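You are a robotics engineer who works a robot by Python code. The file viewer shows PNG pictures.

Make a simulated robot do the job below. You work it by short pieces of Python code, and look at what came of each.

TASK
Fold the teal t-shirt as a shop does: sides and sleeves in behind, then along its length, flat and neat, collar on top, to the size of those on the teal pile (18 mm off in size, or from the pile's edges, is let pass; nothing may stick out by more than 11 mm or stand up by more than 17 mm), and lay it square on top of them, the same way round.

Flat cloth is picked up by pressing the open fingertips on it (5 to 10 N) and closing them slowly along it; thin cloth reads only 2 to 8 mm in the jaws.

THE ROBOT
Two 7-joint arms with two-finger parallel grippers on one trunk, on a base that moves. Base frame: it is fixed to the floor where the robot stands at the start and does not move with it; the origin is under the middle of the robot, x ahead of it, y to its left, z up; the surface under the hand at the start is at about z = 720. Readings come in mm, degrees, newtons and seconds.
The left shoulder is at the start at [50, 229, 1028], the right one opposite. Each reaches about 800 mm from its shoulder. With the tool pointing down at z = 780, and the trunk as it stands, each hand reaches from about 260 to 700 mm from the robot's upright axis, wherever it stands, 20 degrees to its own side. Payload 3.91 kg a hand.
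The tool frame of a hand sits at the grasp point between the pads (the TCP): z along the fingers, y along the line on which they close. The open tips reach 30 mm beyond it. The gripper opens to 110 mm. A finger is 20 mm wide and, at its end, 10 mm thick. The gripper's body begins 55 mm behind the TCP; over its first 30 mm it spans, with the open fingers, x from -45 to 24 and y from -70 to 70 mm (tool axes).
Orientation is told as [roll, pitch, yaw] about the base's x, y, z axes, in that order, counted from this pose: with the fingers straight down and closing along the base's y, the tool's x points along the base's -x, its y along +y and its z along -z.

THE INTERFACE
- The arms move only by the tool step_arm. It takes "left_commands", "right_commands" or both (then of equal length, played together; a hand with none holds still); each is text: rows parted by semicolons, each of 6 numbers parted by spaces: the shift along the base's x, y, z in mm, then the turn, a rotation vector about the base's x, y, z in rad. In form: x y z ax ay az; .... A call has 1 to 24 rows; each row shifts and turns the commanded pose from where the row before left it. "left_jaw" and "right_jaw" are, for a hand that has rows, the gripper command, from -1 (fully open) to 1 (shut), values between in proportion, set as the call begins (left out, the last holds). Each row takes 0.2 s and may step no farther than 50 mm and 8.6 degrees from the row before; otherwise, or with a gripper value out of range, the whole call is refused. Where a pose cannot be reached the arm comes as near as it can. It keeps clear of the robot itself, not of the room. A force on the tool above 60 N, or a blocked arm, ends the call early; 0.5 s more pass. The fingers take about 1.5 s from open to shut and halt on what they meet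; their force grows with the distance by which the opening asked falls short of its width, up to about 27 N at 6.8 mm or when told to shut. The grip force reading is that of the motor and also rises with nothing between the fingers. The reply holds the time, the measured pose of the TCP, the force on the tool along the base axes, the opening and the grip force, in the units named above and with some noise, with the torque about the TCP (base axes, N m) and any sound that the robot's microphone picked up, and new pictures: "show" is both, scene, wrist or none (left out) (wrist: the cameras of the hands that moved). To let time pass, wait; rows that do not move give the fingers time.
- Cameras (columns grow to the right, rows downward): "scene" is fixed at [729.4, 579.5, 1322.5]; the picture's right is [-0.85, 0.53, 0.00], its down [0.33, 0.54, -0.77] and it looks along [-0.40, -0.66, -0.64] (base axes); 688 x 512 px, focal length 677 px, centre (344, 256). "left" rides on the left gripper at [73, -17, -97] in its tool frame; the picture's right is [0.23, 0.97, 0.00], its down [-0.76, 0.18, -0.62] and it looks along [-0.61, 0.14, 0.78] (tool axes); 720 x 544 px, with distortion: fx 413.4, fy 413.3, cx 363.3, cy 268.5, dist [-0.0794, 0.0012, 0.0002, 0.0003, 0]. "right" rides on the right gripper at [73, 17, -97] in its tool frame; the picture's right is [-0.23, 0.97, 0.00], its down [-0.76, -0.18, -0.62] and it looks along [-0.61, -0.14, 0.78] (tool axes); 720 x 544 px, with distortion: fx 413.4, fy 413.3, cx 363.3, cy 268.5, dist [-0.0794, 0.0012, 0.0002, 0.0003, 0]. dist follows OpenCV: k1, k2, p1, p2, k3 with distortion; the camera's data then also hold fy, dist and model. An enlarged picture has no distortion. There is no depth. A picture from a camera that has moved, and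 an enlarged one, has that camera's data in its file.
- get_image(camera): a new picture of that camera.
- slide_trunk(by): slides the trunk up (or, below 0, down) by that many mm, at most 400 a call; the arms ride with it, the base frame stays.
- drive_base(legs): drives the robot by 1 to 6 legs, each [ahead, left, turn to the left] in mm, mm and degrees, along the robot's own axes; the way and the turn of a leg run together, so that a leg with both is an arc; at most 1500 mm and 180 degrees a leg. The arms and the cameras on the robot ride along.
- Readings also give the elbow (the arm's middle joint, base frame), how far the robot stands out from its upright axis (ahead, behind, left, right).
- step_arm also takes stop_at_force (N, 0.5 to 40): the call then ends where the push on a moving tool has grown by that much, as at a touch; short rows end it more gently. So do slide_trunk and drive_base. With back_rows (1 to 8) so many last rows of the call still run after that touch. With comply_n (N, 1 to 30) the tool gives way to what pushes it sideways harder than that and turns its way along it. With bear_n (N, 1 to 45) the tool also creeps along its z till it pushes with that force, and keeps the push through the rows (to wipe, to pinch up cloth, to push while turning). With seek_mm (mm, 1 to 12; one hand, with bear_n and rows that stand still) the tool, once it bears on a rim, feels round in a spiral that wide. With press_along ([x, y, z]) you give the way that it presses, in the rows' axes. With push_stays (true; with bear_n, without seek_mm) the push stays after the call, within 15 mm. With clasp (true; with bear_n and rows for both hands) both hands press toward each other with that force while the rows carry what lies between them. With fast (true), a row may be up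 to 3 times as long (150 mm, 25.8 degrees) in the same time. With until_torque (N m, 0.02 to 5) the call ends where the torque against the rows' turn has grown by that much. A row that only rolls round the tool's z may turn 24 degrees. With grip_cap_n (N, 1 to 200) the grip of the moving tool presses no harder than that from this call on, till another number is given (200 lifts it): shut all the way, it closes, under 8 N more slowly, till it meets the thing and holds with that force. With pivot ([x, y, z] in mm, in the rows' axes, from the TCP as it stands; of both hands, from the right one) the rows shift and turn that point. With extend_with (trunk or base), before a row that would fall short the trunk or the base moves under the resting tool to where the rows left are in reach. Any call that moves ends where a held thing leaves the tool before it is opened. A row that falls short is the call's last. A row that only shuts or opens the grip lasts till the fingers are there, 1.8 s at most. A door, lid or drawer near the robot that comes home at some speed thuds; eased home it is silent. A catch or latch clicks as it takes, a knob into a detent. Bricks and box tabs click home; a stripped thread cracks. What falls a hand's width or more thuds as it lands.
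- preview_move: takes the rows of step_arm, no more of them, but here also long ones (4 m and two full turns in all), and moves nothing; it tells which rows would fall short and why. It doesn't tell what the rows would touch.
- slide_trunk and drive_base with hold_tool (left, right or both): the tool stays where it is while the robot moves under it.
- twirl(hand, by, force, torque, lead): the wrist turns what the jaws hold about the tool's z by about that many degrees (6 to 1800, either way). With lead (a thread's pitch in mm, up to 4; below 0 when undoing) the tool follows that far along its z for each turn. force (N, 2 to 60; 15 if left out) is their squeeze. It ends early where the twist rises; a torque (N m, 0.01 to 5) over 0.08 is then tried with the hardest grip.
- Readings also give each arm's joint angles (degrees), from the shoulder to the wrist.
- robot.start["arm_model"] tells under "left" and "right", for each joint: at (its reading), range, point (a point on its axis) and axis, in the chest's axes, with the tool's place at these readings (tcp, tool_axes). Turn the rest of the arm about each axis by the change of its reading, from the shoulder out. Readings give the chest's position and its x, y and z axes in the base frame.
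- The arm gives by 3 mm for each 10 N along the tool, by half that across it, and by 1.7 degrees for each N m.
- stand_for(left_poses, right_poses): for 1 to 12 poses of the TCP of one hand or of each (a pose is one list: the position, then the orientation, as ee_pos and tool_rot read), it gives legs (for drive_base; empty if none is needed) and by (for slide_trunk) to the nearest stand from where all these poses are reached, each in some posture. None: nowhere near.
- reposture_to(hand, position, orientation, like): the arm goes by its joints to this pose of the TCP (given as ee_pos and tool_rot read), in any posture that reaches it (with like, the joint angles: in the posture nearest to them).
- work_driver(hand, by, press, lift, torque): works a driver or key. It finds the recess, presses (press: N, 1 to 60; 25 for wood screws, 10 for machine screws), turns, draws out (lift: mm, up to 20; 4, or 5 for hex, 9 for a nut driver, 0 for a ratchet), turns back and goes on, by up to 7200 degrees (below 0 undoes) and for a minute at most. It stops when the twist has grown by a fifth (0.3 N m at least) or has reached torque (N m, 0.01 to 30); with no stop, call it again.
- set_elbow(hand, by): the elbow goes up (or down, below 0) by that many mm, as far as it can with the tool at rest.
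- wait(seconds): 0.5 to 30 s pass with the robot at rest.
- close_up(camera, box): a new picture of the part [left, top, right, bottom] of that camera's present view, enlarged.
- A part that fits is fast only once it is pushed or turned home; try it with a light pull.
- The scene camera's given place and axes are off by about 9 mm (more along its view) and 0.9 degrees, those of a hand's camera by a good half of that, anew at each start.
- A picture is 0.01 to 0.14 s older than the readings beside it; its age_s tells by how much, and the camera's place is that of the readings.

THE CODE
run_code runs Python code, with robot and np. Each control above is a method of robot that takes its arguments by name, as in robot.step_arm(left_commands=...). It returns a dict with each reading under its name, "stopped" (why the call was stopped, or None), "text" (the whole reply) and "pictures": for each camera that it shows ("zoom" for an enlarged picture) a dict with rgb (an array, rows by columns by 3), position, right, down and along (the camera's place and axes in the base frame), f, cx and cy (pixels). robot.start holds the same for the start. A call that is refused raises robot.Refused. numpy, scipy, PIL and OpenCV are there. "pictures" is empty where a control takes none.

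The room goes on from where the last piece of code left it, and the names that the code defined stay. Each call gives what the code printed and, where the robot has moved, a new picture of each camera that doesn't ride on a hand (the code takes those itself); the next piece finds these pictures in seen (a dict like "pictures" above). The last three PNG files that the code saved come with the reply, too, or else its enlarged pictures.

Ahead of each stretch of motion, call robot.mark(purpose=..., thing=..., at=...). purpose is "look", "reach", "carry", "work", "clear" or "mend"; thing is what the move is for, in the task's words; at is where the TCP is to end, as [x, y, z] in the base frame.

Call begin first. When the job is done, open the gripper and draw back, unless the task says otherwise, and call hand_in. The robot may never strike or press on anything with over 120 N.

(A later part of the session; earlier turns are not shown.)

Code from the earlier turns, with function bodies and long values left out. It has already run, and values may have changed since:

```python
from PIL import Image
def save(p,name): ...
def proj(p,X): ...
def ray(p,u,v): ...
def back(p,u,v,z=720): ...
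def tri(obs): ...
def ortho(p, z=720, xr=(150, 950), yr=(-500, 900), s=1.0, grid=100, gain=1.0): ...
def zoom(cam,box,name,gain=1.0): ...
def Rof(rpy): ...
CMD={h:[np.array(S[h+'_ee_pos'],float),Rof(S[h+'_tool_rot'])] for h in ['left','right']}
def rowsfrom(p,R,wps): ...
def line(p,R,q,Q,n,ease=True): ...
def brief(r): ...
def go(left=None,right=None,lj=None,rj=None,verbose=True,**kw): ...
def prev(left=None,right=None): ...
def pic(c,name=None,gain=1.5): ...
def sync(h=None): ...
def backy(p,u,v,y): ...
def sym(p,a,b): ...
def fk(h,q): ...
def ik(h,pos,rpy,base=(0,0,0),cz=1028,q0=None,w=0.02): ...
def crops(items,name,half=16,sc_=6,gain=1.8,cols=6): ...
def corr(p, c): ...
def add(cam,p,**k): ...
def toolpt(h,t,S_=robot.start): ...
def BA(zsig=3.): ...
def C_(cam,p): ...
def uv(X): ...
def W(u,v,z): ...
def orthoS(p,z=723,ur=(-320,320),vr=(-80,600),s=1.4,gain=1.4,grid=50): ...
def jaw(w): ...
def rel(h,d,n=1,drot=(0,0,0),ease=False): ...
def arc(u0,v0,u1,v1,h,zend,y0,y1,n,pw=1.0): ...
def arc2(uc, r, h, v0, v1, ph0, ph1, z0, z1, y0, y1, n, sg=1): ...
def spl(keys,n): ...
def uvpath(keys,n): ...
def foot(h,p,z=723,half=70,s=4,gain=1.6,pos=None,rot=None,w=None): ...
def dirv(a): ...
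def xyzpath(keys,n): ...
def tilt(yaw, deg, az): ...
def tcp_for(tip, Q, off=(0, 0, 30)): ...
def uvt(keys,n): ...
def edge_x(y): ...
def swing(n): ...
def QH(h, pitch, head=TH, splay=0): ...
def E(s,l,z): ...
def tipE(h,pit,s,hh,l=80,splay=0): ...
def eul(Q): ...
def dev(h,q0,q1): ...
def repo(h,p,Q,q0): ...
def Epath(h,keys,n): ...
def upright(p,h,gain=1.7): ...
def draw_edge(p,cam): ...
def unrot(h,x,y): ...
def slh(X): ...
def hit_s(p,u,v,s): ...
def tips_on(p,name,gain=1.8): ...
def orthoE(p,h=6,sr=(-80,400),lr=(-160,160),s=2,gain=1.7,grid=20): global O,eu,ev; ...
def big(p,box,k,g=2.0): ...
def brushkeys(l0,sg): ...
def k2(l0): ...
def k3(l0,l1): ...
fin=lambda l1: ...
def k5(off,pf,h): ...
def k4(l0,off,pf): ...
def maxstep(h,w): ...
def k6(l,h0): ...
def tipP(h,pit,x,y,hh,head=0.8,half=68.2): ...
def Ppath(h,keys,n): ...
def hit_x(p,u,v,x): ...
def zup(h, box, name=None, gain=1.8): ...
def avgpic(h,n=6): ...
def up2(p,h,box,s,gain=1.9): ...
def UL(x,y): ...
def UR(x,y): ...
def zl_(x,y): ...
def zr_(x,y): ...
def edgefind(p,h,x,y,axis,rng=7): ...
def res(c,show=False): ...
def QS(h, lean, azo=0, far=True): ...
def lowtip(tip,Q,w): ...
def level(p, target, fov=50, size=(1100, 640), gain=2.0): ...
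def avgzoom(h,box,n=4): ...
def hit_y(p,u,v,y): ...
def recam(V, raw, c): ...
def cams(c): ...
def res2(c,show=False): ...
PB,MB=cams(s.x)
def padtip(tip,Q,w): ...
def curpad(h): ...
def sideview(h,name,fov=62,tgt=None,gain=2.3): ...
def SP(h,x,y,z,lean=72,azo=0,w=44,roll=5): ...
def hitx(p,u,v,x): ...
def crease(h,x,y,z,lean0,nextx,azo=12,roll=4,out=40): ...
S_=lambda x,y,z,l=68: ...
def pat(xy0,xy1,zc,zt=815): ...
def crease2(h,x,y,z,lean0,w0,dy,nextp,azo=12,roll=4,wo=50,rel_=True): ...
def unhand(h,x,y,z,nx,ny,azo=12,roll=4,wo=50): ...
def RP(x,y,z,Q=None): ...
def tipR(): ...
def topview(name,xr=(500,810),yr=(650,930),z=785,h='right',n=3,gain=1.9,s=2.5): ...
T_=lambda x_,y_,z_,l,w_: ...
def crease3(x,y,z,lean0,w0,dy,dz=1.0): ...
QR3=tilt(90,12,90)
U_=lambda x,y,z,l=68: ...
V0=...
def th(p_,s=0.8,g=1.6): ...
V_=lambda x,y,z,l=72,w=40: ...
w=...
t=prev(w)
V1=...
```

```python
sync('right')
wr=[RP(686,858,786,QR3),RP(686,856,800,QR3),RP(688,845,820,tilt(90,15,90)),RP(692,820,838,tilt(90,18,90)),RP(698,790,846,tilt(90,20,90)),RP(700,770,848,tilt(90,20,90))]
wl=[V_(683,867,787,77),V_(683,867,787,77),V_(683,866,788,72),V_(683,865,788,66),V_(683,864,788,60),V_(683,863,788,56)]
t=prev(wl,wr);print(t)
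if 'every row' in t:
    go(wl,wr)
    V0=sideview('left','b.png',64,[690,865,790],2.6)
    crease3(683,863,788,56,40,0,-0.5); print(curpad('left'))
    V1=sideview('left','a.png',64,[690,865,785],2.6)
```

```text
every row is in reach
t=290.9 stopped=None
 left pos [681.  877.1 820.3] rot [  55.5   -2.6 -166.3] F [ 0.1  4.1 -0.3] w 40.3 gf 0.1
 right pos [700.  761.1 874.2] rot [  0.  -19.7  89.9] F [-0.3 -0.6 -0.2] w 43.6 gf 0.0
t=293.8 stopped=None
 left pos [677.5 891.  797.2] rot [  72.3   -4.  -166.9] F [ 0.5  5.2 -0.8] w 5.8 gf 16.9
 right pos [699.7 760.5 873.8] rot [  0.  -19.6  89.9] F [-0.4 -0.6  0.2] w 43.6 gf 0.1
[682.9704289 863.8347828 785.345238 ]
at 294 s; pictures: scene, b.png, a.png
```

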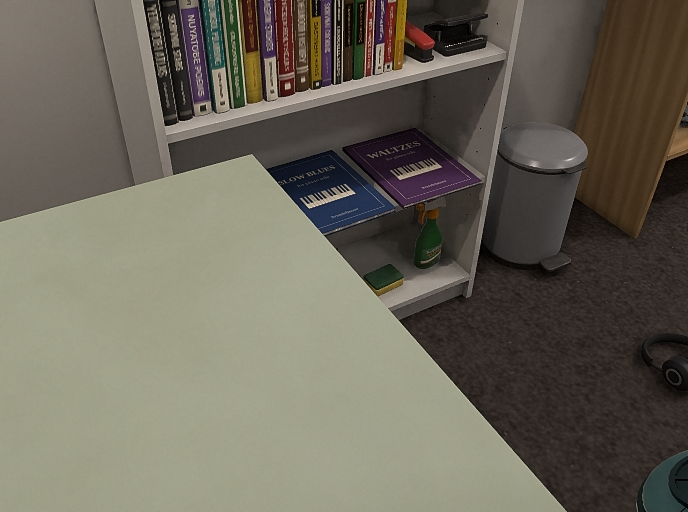

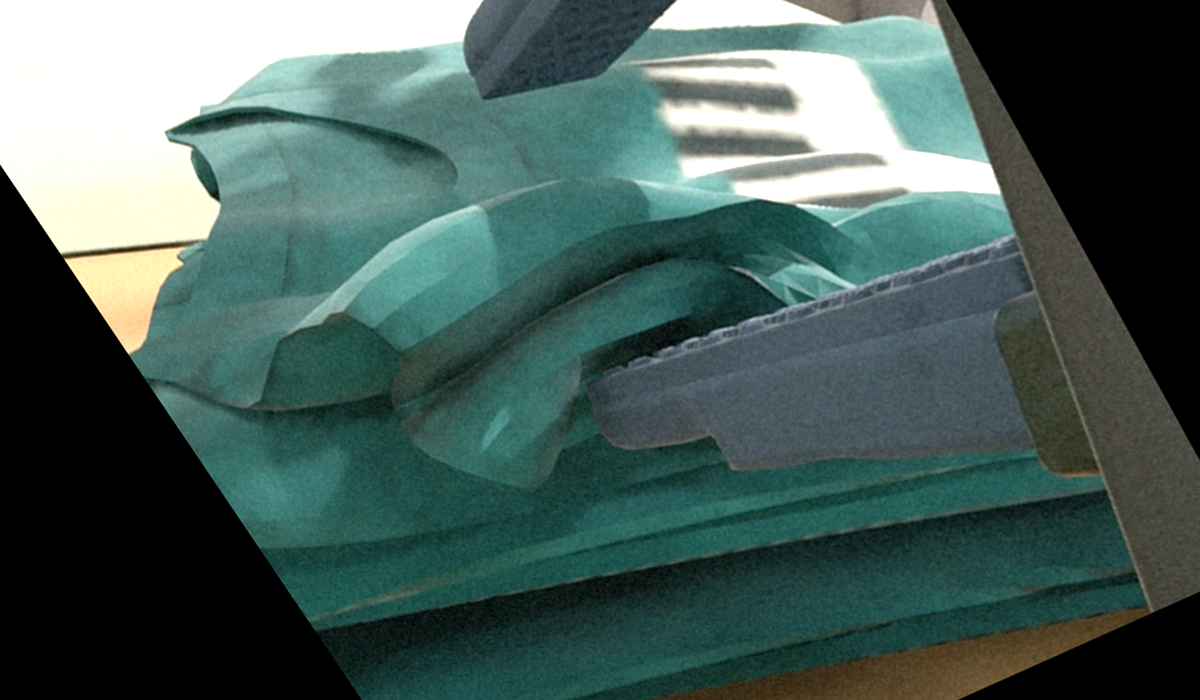

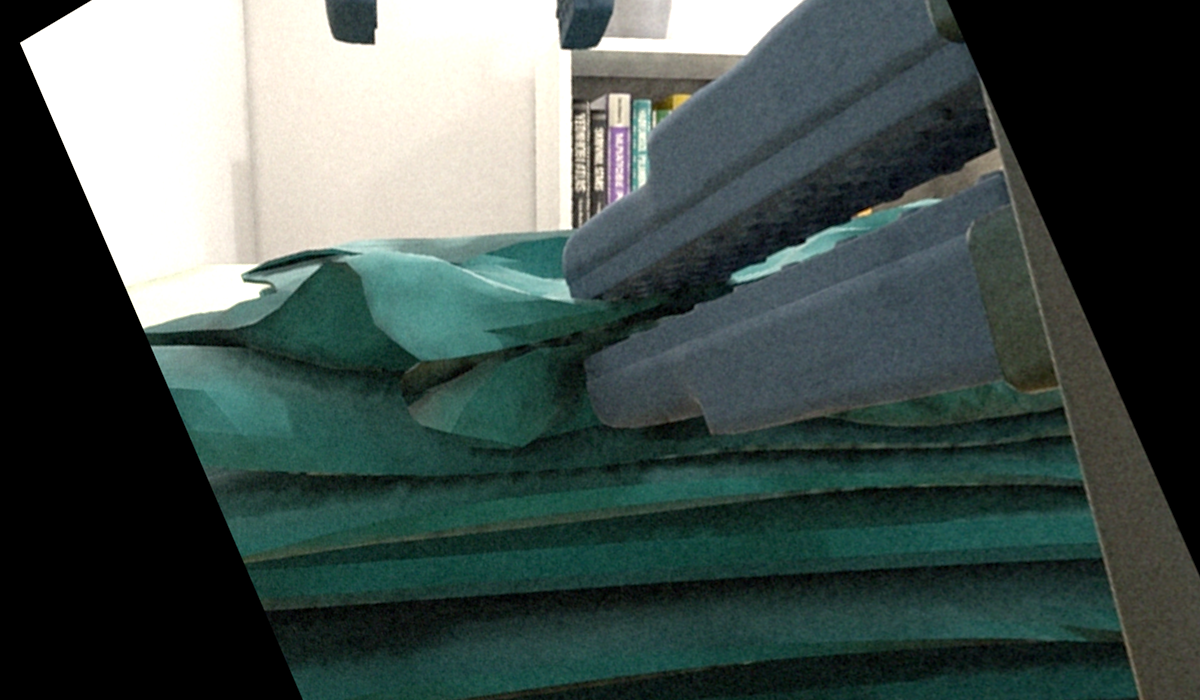

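```python
W_=lambda x,y,z,l=76,w=6: SP('left',x,y,z,lean=l,azo=12,roll=3,w=w)
w=[W_(683,863,790,74),W_(682,857,791),W_(681,849,791),W_(680,841,791),W_(678.5,833,791),W_(677,826,791),W_(676,821,791),W_(676,820,790)]
t=prev(w,[tuple(CMD['right'])]*8);print(t)
if 'every row' in t:
    go(w,None); print(curpad('left'))
    V1=sideview('left','a.png',74,[680,830,790],2.4); Image.fromarray(upright(avgpic('right',3),'right',1.9)).save('b.png')
```

```text
every row is in reach
t=295.7 stopped=None
 left pos [669.8 848.1 799.2] rot [  75.4   -3.3 -167.3] F [ 0.8  5.9 -0.7] w 5.8 gf 17.0
 right pos [699.6 760.6 874. ] rot [  0.  -19.6  89.9] F [-0.4 -0.6  0.3] w 43.6 gf 0.1
[675.43946099 820.36089015 788.84875543]
at 297 s; pictures: scene, a.png, b.png
```

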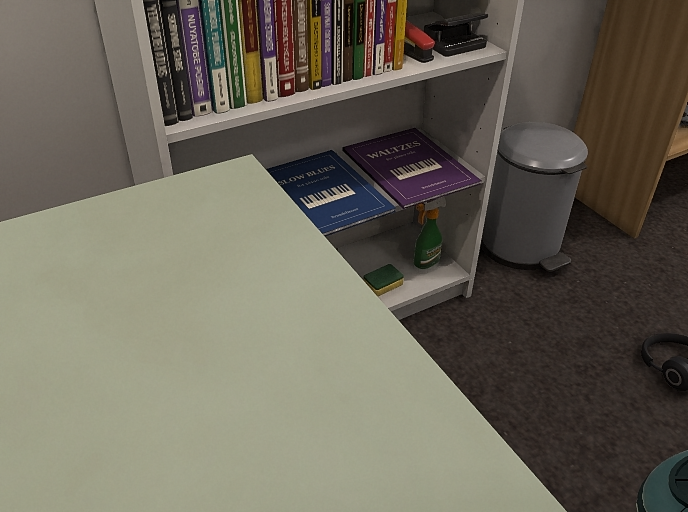

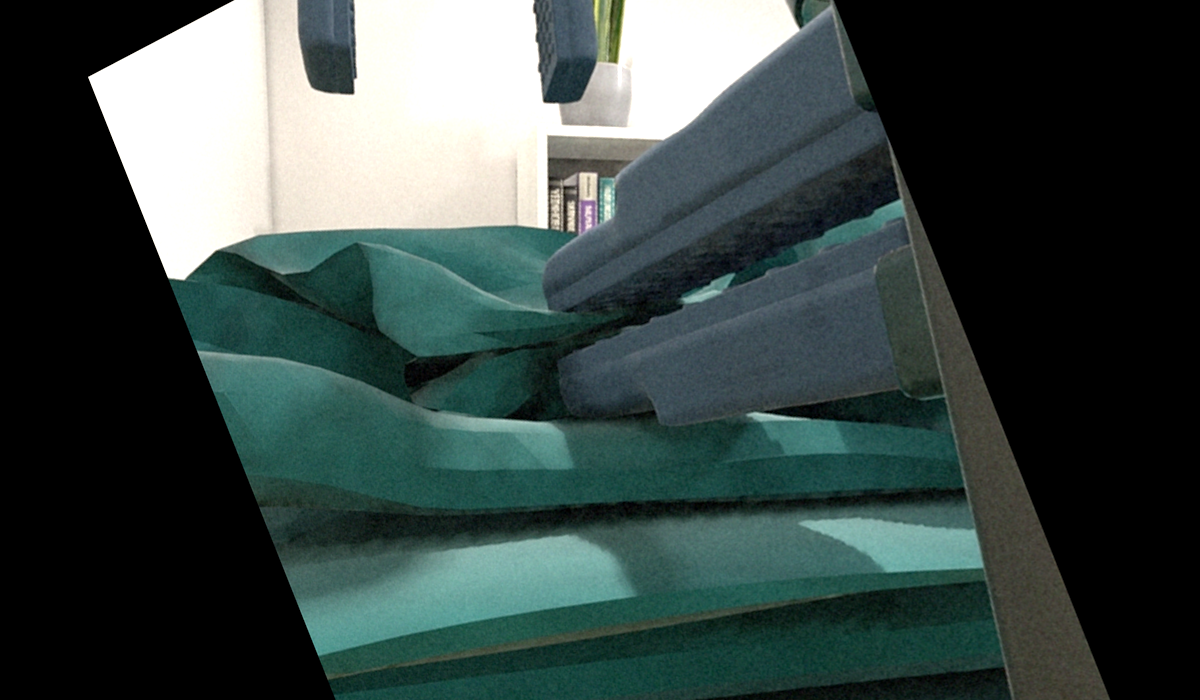

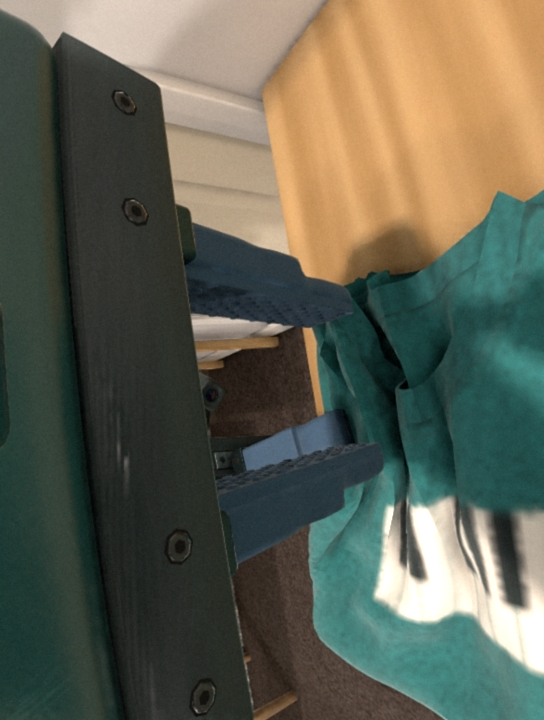

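```python
go([W_(675.5,817,790),W_(675,816,790)],None,verbose=False)
w=[W_(675,816,790,74,w_) for w_ in (20,34,44)]+[W_(675-0.15*(y-816),y,z,l,44) for y,z,l in ((826,790,71),(840,791,67),(850,794,63),(853,797,60))]
t=prev(w);print(t)
if 'every row' in t:
    go(w,None,lj=jaw(44)); print(curpad('left'))
    V1=sideview('left','a.png',74,[680,825,790],2.4); RT=avgpic('right',3); Image.fromarray(upright(RT,'right',1.9)).save('b.png')
```

```text
every row is in reach
t=301.4 stopped=None
 left pos [667.5 868.2 830.4] rot [  59.5   -2.7 -166.5] F [ 0.2  4.2 -0.5] w 43.6 gf 0.0
 right pos [699.7 760.6 874. ] rot [  0.  -19.6  89.9] F [-0.2 -0.7  0.3] w 43.6 gf 0.1
[669.39357274 853.44996257 796.4280884 ]
at 301 s; pictures: scene, a.png, b.png
```

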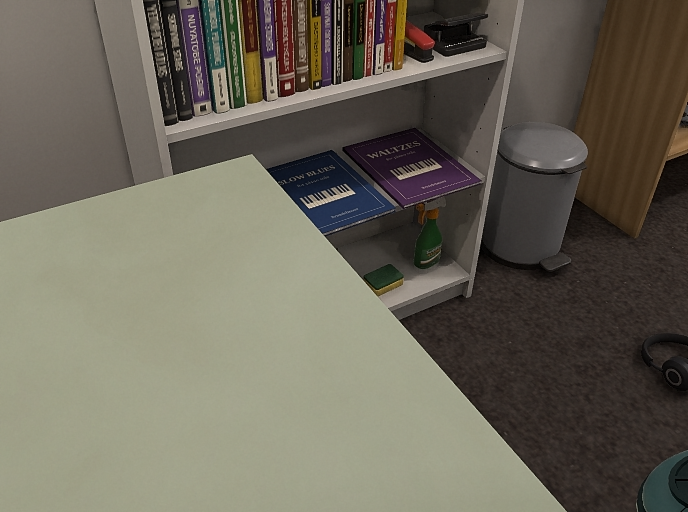

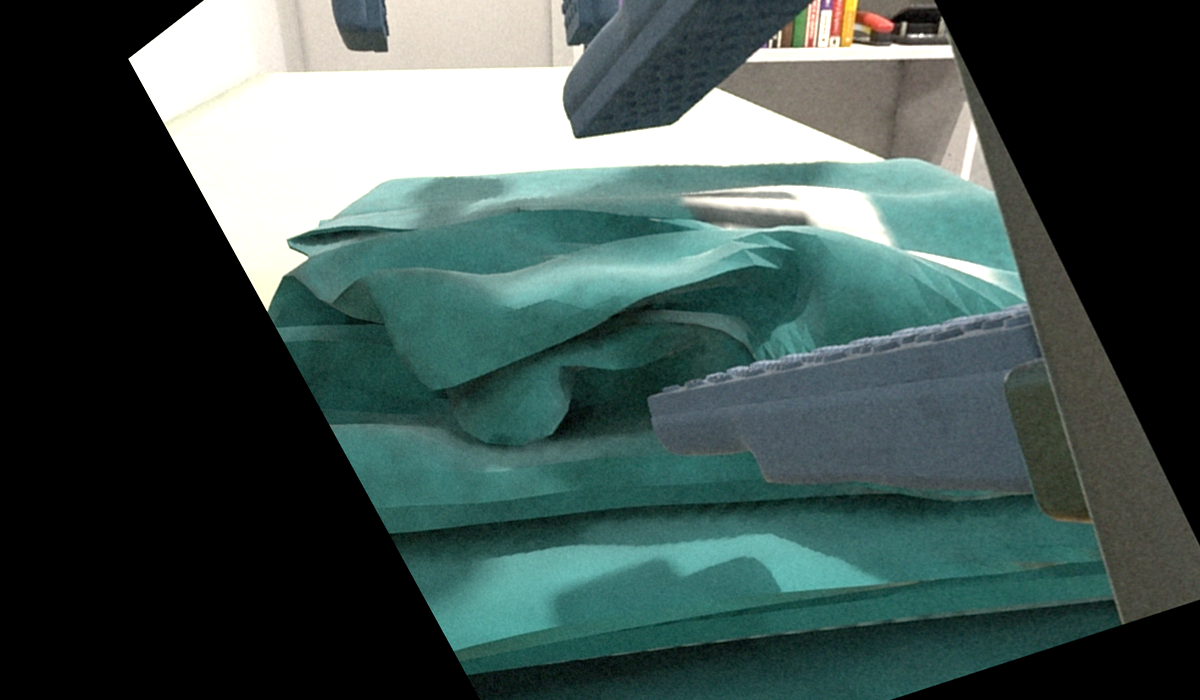

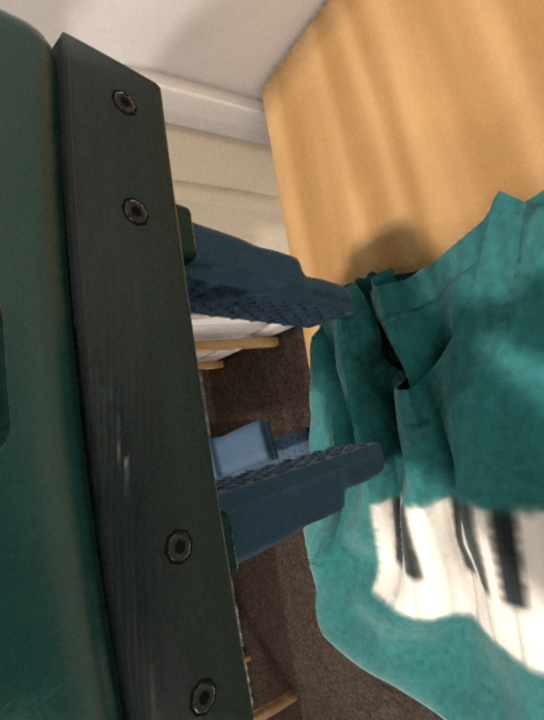

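```python
for nm,(u,v) in dict(lipEnd=(437,388),lip1=(520,360),lip2=(620,315),lip3=(700,280),crest1=(520,275),crest2=(620,255),N1=(520,375),N2=(620,335),Nunder=(620,368),Nend=(510,443),neck=(285,278),ridge2=(520,210),lowEdgeTop=(560,470),lowEdgeBot=(560,515)).items():
    print(nm,[np.round(hit_y(V1,u,v,y)[[0,2]]).tolist() for y in (800,820,830,840,860)])
RTc=corr(RT,MB['right'])
V4=level(recam(avgzoom('right',[150,0,610,348]),RT,MB['right']),[690,810,795],60,(1200,700),2.4); Image.fromarray(V4['rgb']).save('a.png')
```

```text
lipEnd [[713.0, 773.0], [713.0, 783.0], [713.0, 788.0], [713.0, 793.0], [713.0, 803.0]]
lip1 [[693.0, 778.0], [696.0, 787.0], [697.0, 792.0], [698.0, 797.0], [700.0, 806.0]]
lip2 [[669.0, 787.0], [675.0, 795.0], [677.0, 799.0], [680.0, 804.0], [685.0, 812.0]]
lip3 [[650.0, 794.0], [658.0, 801.0], [661.0, 805.0], [665.0, 809.0], [673.0, 817.0]]
crest1 [[692.0, 798.0], [695.0, 805.0], [696.0, 809.0], [697.0, 813.0], [700.0, 820.0]]
crest2 [[669.0, 801.0], [675.0, 808.0], [677.0, 811.0], [680.0, 815.0], [685.0, 822.0]]
N1 [[693.0, 774.0], [696.0, 784.0], [697.0, 789.0], [698.0, 794.0], [701.0, 804.0]]
N2 [[669.0, 781.0], [675.0, 791.0], [677.0, 795.0], [680.0, 800.0], [685.0, 809.0]]
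Nunder [[669.0, 773.0], [674.0, 783.0], [677.0, 788.0], [680.0, 793.0], [685.0, 803.0]]
Nend [[697.0, 756.0], [699.0, 768.0], [700.0, 774.0], [701.0, 780.0], [703.0, 792.0]]
neck [[741.0, 802.0], [738.0, 808.0], [736.0, 812.0], [735.0, 815.0], [731.0, 822.0]]
ridge2 [[692.0, 813.0], [694.0, 818.0], [696.0, 821.0], [697.0, 824.0], [699.0, 829.0]]
lowEdgeTop [[684.0, 746.0], [688.0, 759.0], [690.0, 766.0], [691.0, 773.0], [695.0, 786.0]]
lowEdgeBot [[685.0, 732.0], [688.0, 747.0], [690.0, 755.0], [692.0, 762.0], [695.0, 777.0]]
at 301 s; pictures: a.png
```

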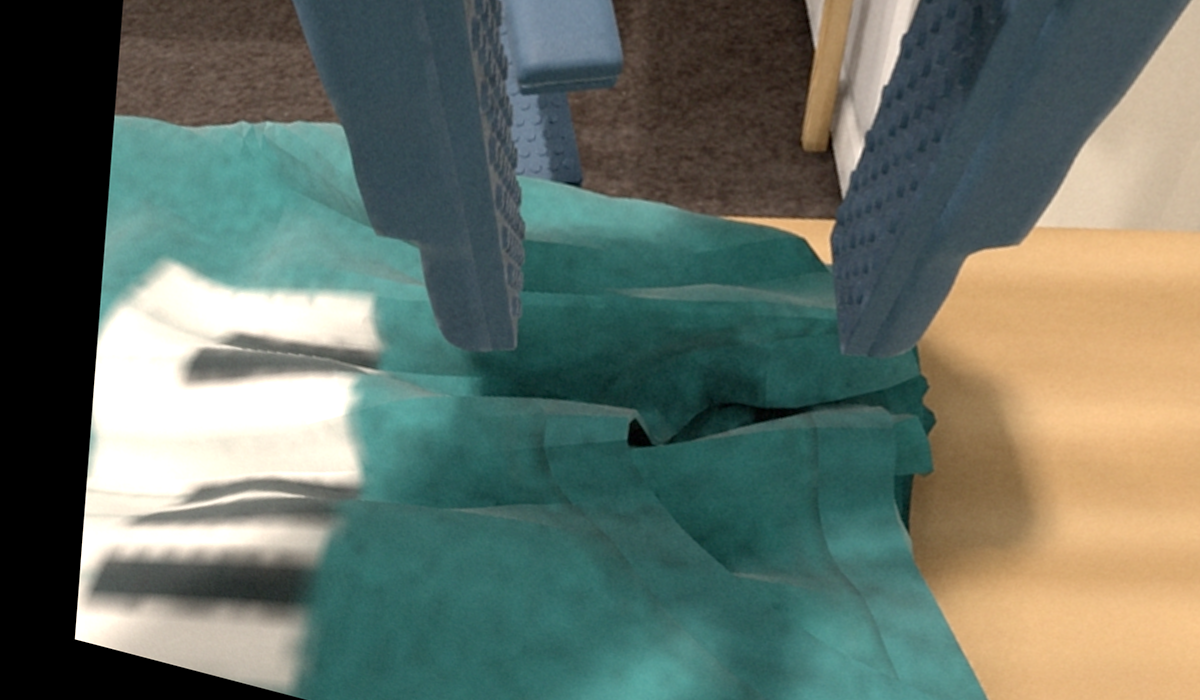

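```python
RT=avgpic('right',5); RTc=corr(RT,MB['right']); print(RTc['position'])
Image.fromarray(ortho(RTc,z=790,xr=(490,810),yr=(660,930),s=2.5,grid=50,gain=2.0)).save('a.png')
LN=avgpic('left',4); Image.fromarray(np.clip(np.rot90(LN['rgb'],1)*2.2,0,255).astype(np.uint8)).save('b.png')
```

```text
[691.06232152 660.55462217 942.44175767]
at 301 s; pictures: a.png, b.png
```

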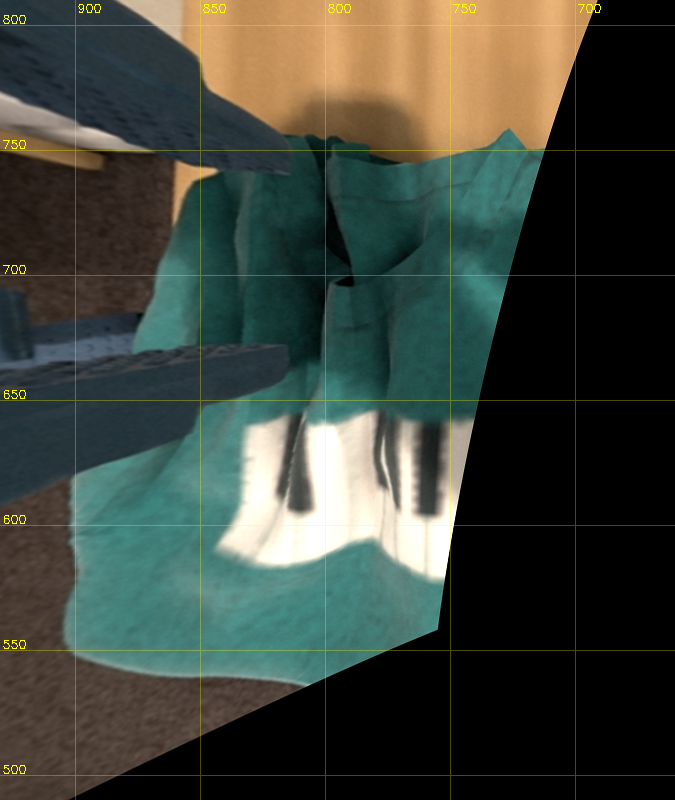

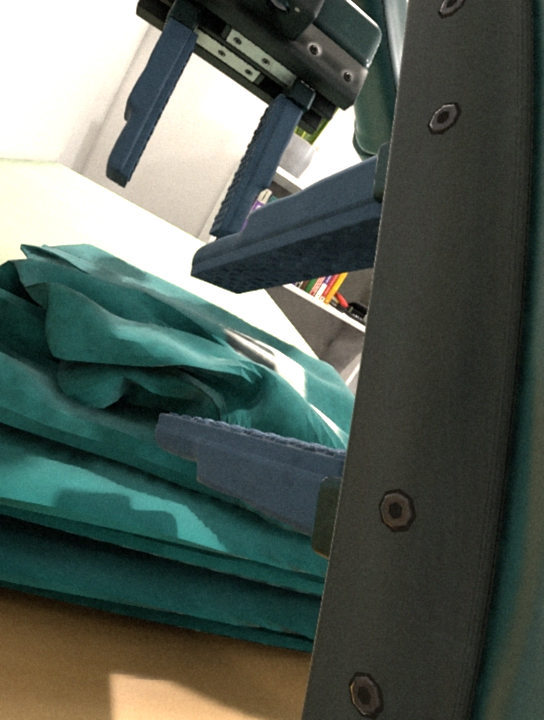

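```python
w=[W_(671,y,z,l,44) for y,z,l in ((850,792,60),(843,790,60),(836,790,58),(830,790,56),(827,790,55))]
t=prev(w);print(t)
if 'every row' in t:
    go(w,None); V0=sideview('left','b.png',70,[675,825,792],2.5)
    wa=[W_(671,827,790,55,w_) for w_ in (28,20)]; wb=[W_(671,827,790,55,w_) for w_ in (9,6,6)]
    go(wa,None,lj=jaw(20),verbose=False); go(wb,None,lj=1.0)
    V1=sideview('left','a.png',70,[675,825,792],2.5)
```

```text
every row is in reach
t=302.7 stopped=None
 left pos [668.8 839.4 824.2] rot [  54.6   -2.7 -166.3] F [ 0.1  4.1 -0.3] w 43.6 gf 0.1
 right pos [699.6 760.6 874.1] rot [  0.  -19.6  89.9] F [-0.2 -0.7  0.3] w 43.6 gf 0.1
t=305.0 stopped=None
 left pos [665.7 849.2 809. ] rot [  54.6   -2.7 -166.2] F [0.1 3.9 0.1] w 5.0 gf 26.7
 right pos [699.6 760.6 874. ] rot [  0.  -19.6  89.9] F [-0.3 -0.8  0.3] w 43.6 gf 0.0
at 305 s; pictures: scene, b.png, a.png
```

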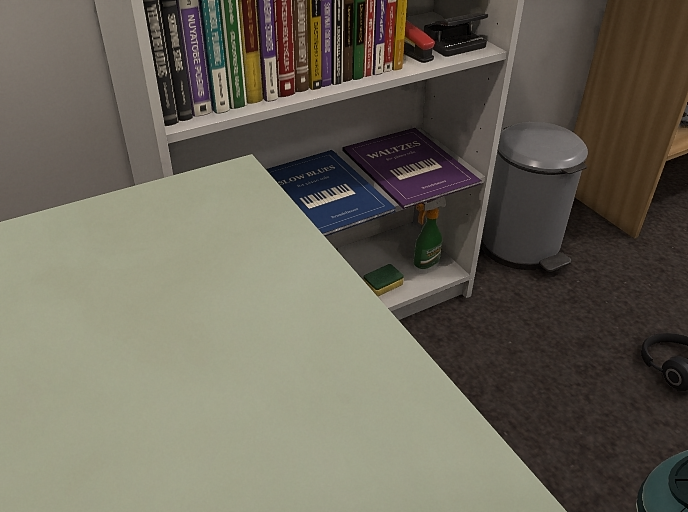

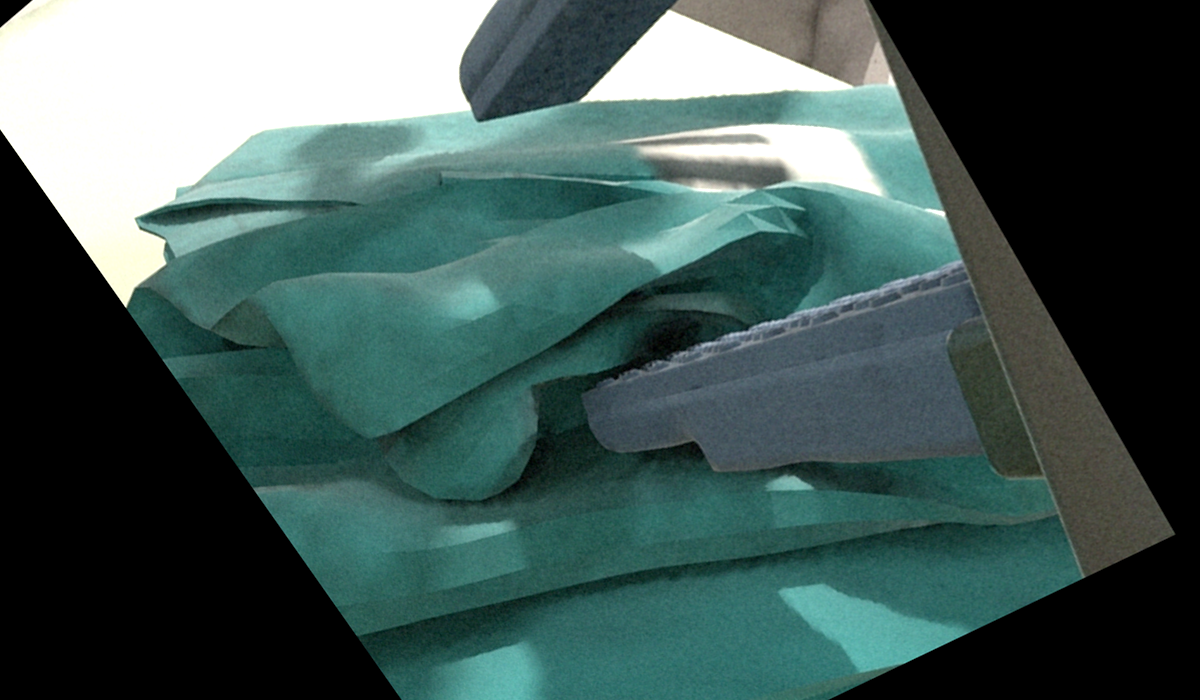

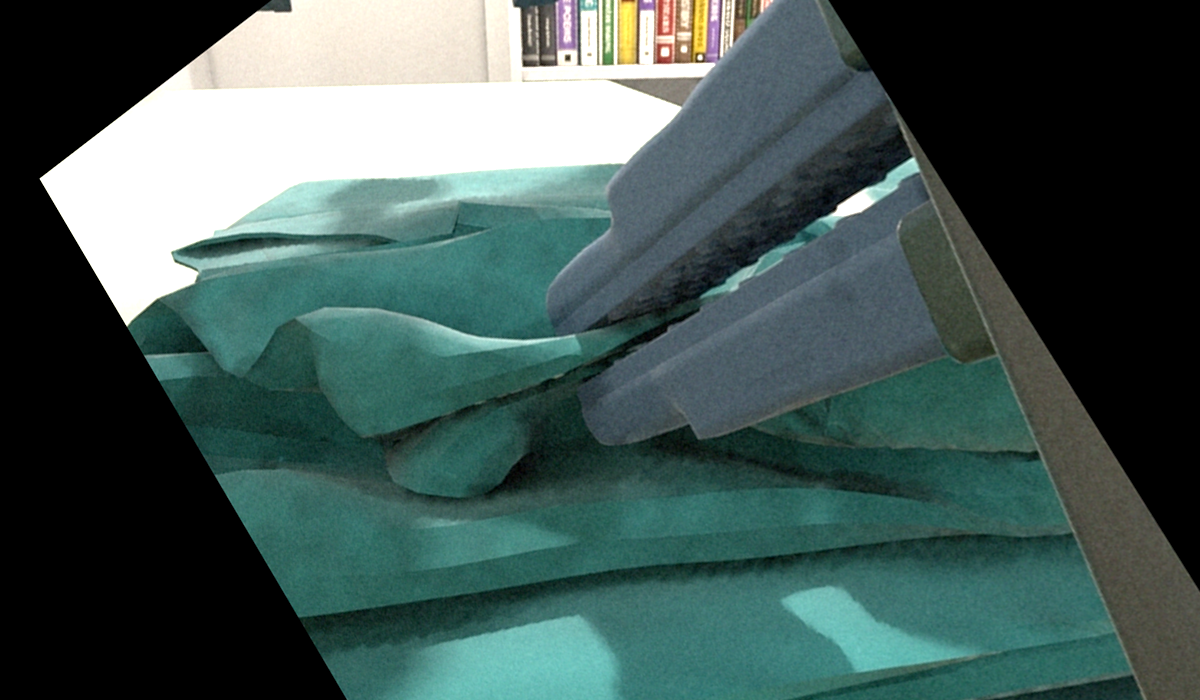

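```python
w=[W_(x,y,z,58,5) for x,y,z in ((669,822,791),(666,815,791),(663,810,791),(662,808,790))]
t=prev(w);print(t)
if 'every row' in t:
    go(w,None); V0=sideview('left','b.png',70,[670,815,792],2.5)
    go([W_(662,808,790,58,w_) for w_ in (14,22)]+[W_(661.5,813,790.5,58,22),W_(661,818,792,58,22)],None,lj=jaw(22))
    V1=sideview('left','a.png',60,[670,815,792],2.7)
```

```text
every row is in reach
t=306.1 stopped=None
 left pos [656.4 831.6 807.7] rot [  57.3   -2.7 -166.4] F [0.5 4.4 0. ] w 5.0 gf 26.9
 right pos [699.7 760.6 874. ] rot [  0.  -19.6  89.9] F [-0.3 -0.7  0.1] w 43.6 gf 0.0
t=308.1 stopped=None
 left pos [656.7 836.7 816.8] rot [  57.4   -2.7 -166.4] F [ 0.2  4.1 -0.3] w 22.3 gf 0.0
 right pos [699.7 760.6 874. ] rot [  0.  -19.6  89.9] F [-0.4 -0.8  0.2] w 43.6 gf 0.1
at 308 s; pictures: scene, b.png, a.png
```

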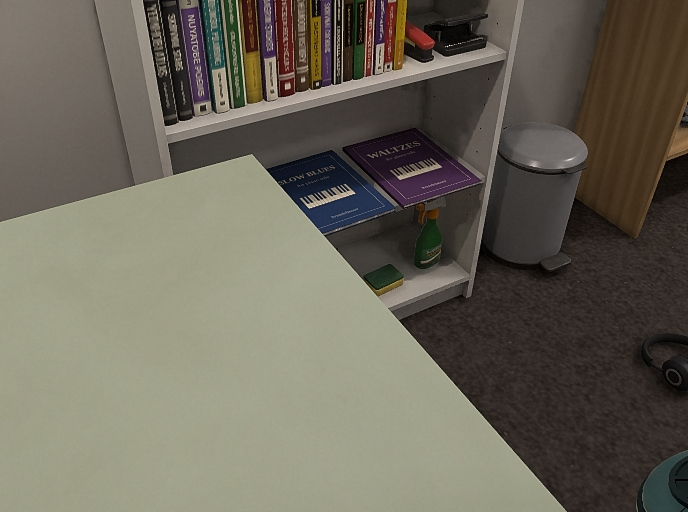

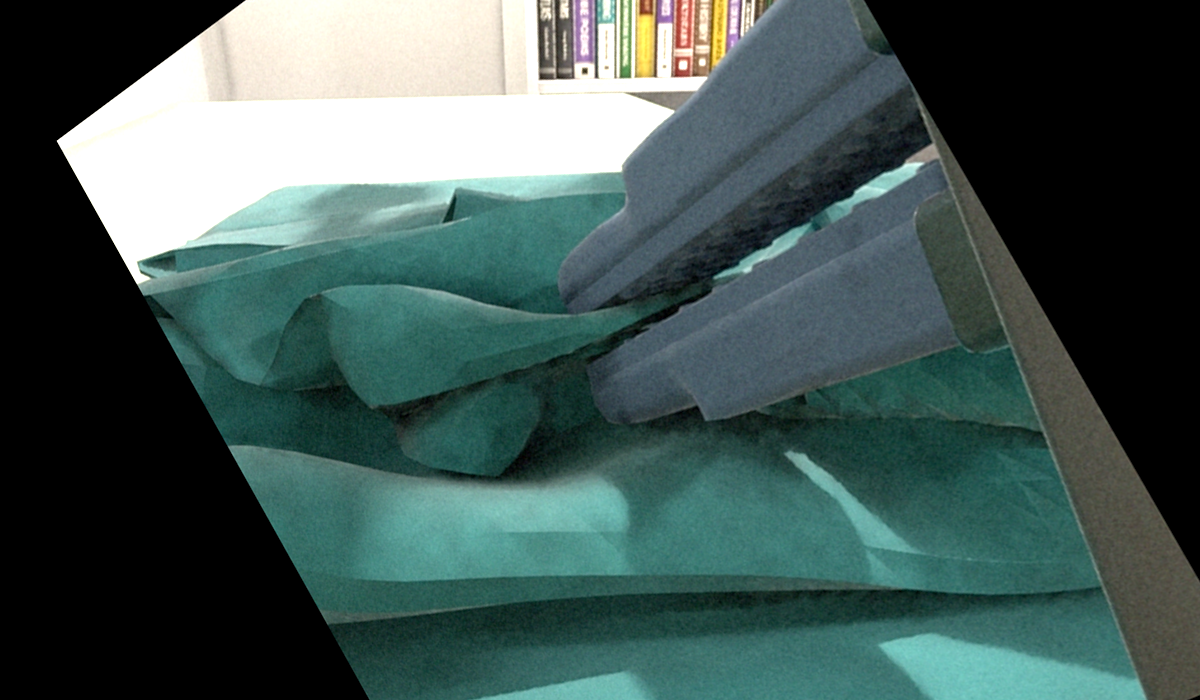

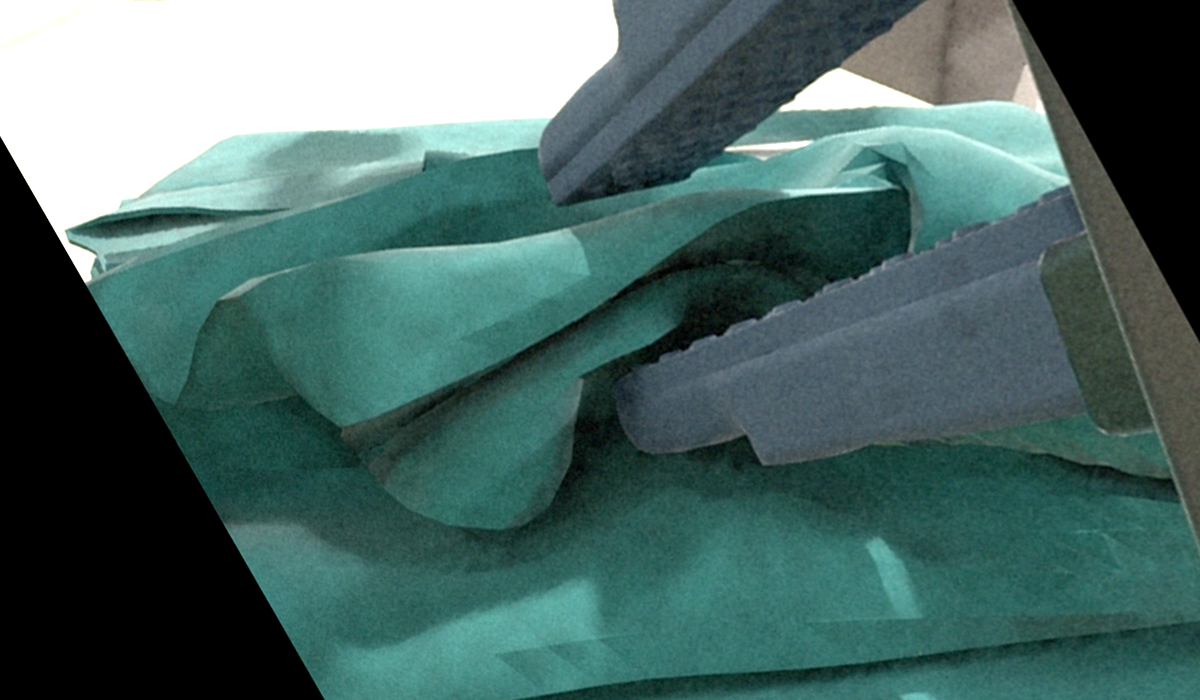

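```python
Vp=V1
w=[W_(x,y,z,l,26) for x,y,z,l in ((662,826,793,57),(667,833,797,55),(673,834,801,53),(675,828,801,51),(675,824,800.5,50))]
t=prev(w);print(t)
if 'every row' in t:
    go(w,None,lj=jaw(26)); print(curpad('left'))
    V1=sideview('left','a.png',60,[675,815,797],2.7)
    print('N end',tri([(Vp,500,528),(V0,498,475)]))
```

```text
every row is in reach
t=309.7 stopped=None
 left pos [672.2 837.9 829.5] rot [  49.5   -2.6 -166. ] F [-0.2  3.8 -0.2] w 26.3 gf 0.1
 right pos [699.6 760.7 874. ] rot [  0.  -19.6  89.9] F [-0.4 -0.7  0.4] w 43.6 gf 0.0
[674.35499439 823.72844752 800.04757057]
N end (array([694.46237067, 877.55578022, 808.93831241]), [array([-8.2,  1.7]), array([ 7.8, -1.6])])
at 310 s; pictures: scene, a.png
```

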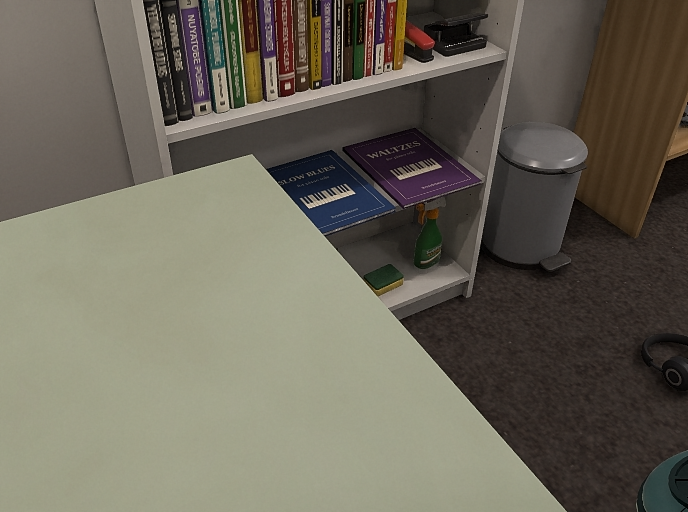

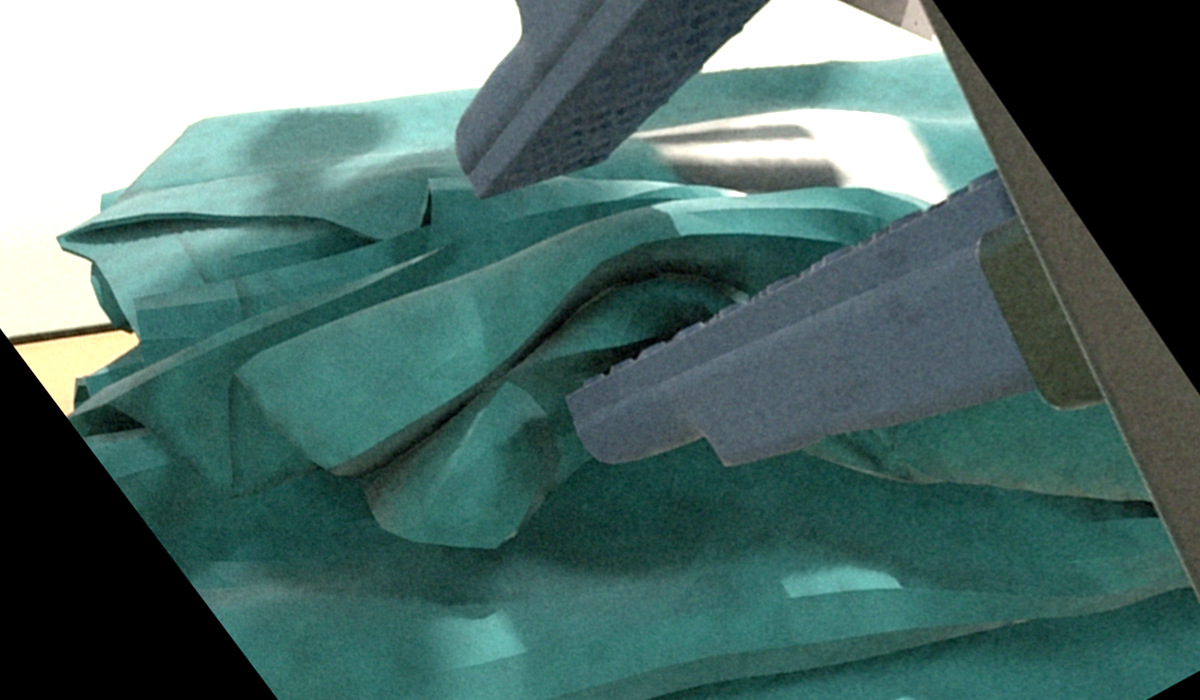

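```python
w=[W_(x,y,z,l,30) for x,y,z,l in ((675,828,795,51),(674,836,792,53),(674,846,793,54),(678,852,798,54))]
go(w,None,lj=jaw(30)); Va=sideview('left','b.png',60,[680,820,795],2.7)
w=[W_(x,y,z,l,30) for x,y,z,l in ((686,853,805,50),(692,851,810,45),(694,848,812,42))]
go(w,None); Vb=sideview('left','a.png',60,[680,820,795],2.7)
```

```text
t=311.6 stopped=None
 left pos [674.4 866.9 827.1] rot [  53.4   -2.7 -166.2] F [-0.2  3.7 -0.3] w 30.2 gf 0.0
 right pos [699.6 760.6 874. ] rot [  0.  -19.6  89.9] F [-0.1 -0.8  0.3] w 43.6 gf 0.1
t=312.7 stopped=None
 left pos [692.8 856.8 843.4] rot [  41.7   -2.3 -165.7] F [-0.4  3.   0. ] w 30.2 gf 0.0
 right pos [699.6 760.7 874. ] rot [  0.  -19.6  89.9] F [-0.2 -0.9  0.3] w 43.6 gf 0.1
at 313 s; pictures: scene, b.png, a.png
```

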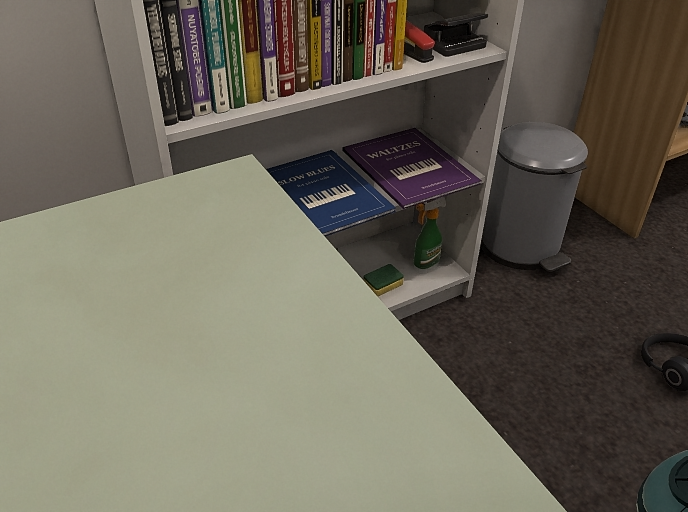

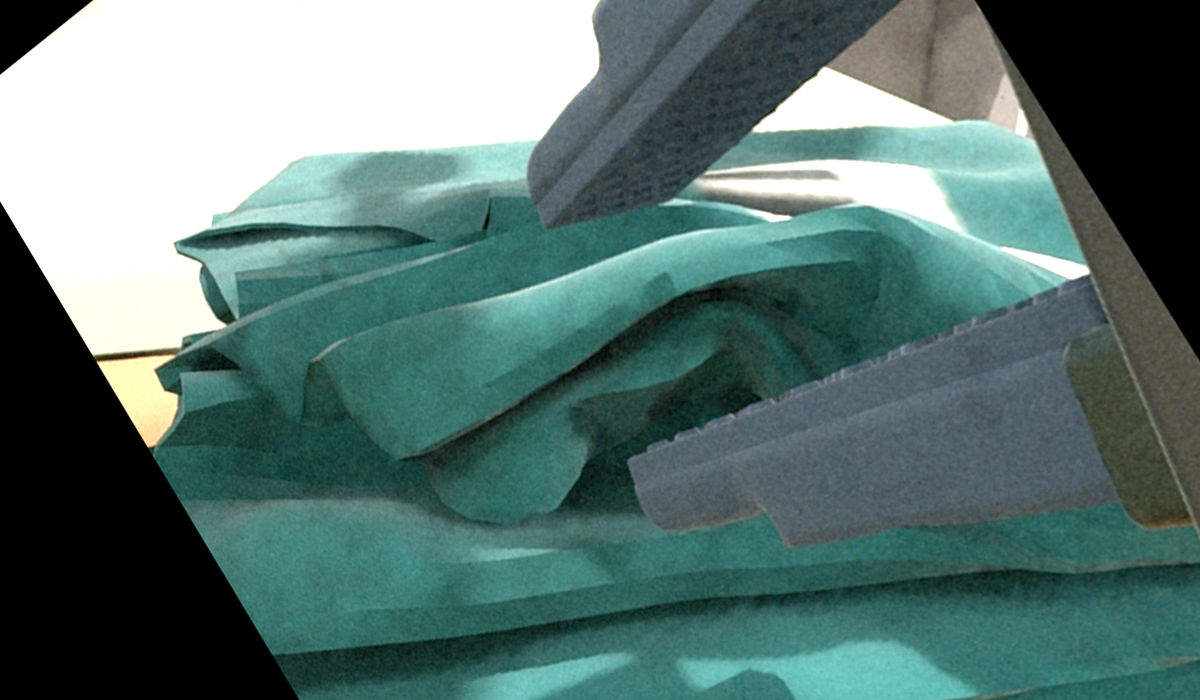

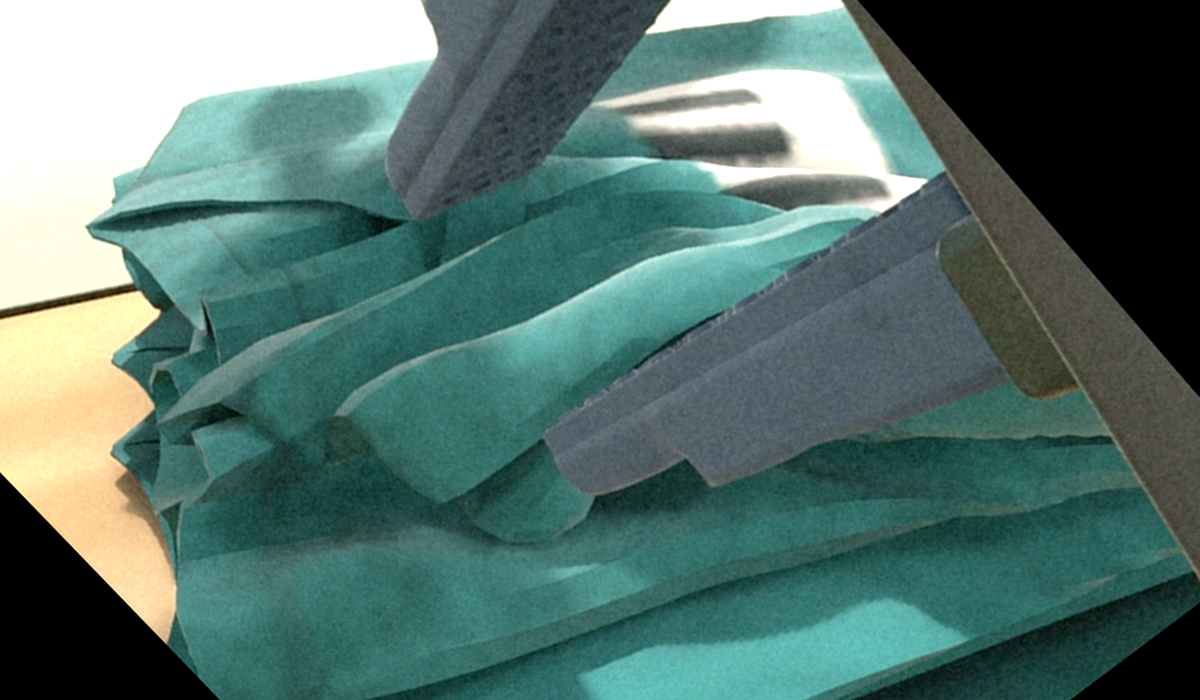

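```python
for nm,(a,b) in dict(lipEnd=((398,459),(442,502)),crestEnd=((312,363),(337,414)),Nend=((500,522),(520,542)),neckL=((157,368),(162,421)),neckR=((175,245),(88,227)),hemflap=((184,375),(193,433)),backneck=((238,273),(204,300))).items():
    X,e=tri([(Va,*a),(Vb,*b)]); print(nm,np.round(X),e)
for nm,(u,v) in dict(crest=(520,290),lipLow=(520,402),crest2=(640,245),lipLow2=(640,320),N=(640,360),crest3=(830,210)).items():
    print(nm,[np.round(hit_y(Va,u,v,y)[[0,2]]).tolist() for y in (815,825,835,845)])
```

```text
lipEnd [714. 837. 790.] [array([-1. ,  0.7]), array([ 0.8, -0.8])]
crestEnd [724. 822. 799.] [array([-1. ,  0.7]), array([ 0.9, -0.8])]
Nend [701. 836. 776.] [array([-7.6,  5. ]), array([ 6.3, -5.6])]
neckL [747. 805. 794.] [array([-0.7,  0.4]), array([ 0.6, -0.6])]
neckR [752. 720. 786.] [array([-1.1,  0.7]), array([ 1. , -0.9])]
hemflap [743. 810. 794.] [array([-2.9,  1.8]), array([ 2.6, -2.3])]
backneck [735. 783. 800.] [array([-3.8,  2.3]), array([ 3.5, -2.9])]
crest [[691.0, 804.0], [693.0, 808.0], [695.0, 812.0], [697.0, 816.0]]
lipLow [[692.0, 785.0], [694.0, 790.0], [696.0, 796.0], [698.0, 801.0]]
crest2 [[672.0, 810.0], [675.0, 814.0], [679.0, 817.0], [682.0, 821.0]]
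lipLow2 [[672.0, 797.0], [675.0, 802.0], [678.0, 806.0], [682.0, 811.0]]
N [[672.0, 790.0], [675.0, 795.0], [678.0, 800.0], [682.0, 805.0]]
crest3 [[639.0, 813.0], [645.0, 816.0], [650.0, 820.0], [656.0, 823.0]]
at 313 s; pictures: none, as the robot has not moved
```

```python
w=[W_(x,y,z,l,25) for x,y,z,l in ((692,843,805,43),(690,835,801,45),(689,828,800,45),(688,824,800,45))]
wb=[W_(688,824,800,45,w_) for w_ in (12,5,4,4)]
t=prev(w+wb);print(t)
if 'every row' in t:
    go(w,None,lj=jaw(25)); V0=sideview('left','b.png',60,[690,820,800],2.6)
    go(wb,None,lj=1.0); V1=sideview('left','a.png',60,[690,820,800],2.6)
```

```text
every row is in reach
t=313.8 stopped=None
 left pos [685.8 835.8 829.3] rot [  44.6   -2.5 -165.8] F [-0.1  3.6  0.2] w 25.2 gf 0.0
 right pos [699.7 760.6 874. ] rot [  0.  -19.6  89.9] F [-0.2 -0.9  0.4] w 43.6 gf 0.1
t=314.7 stopped=None
 left pos [682.9 842.9 821.8] rot [  44.6   -2.5 -165.8] F [-0.2  3.1  0.2] w 2.9 gf 27.0
 right pos [699.7 760.6 874. ] rot [  0.  -19.6  89.9] F [-0.2 -0.8  0.2] w 43.6 gf 0.0
at 315 s; pictures: scene, b.png, a.png
```

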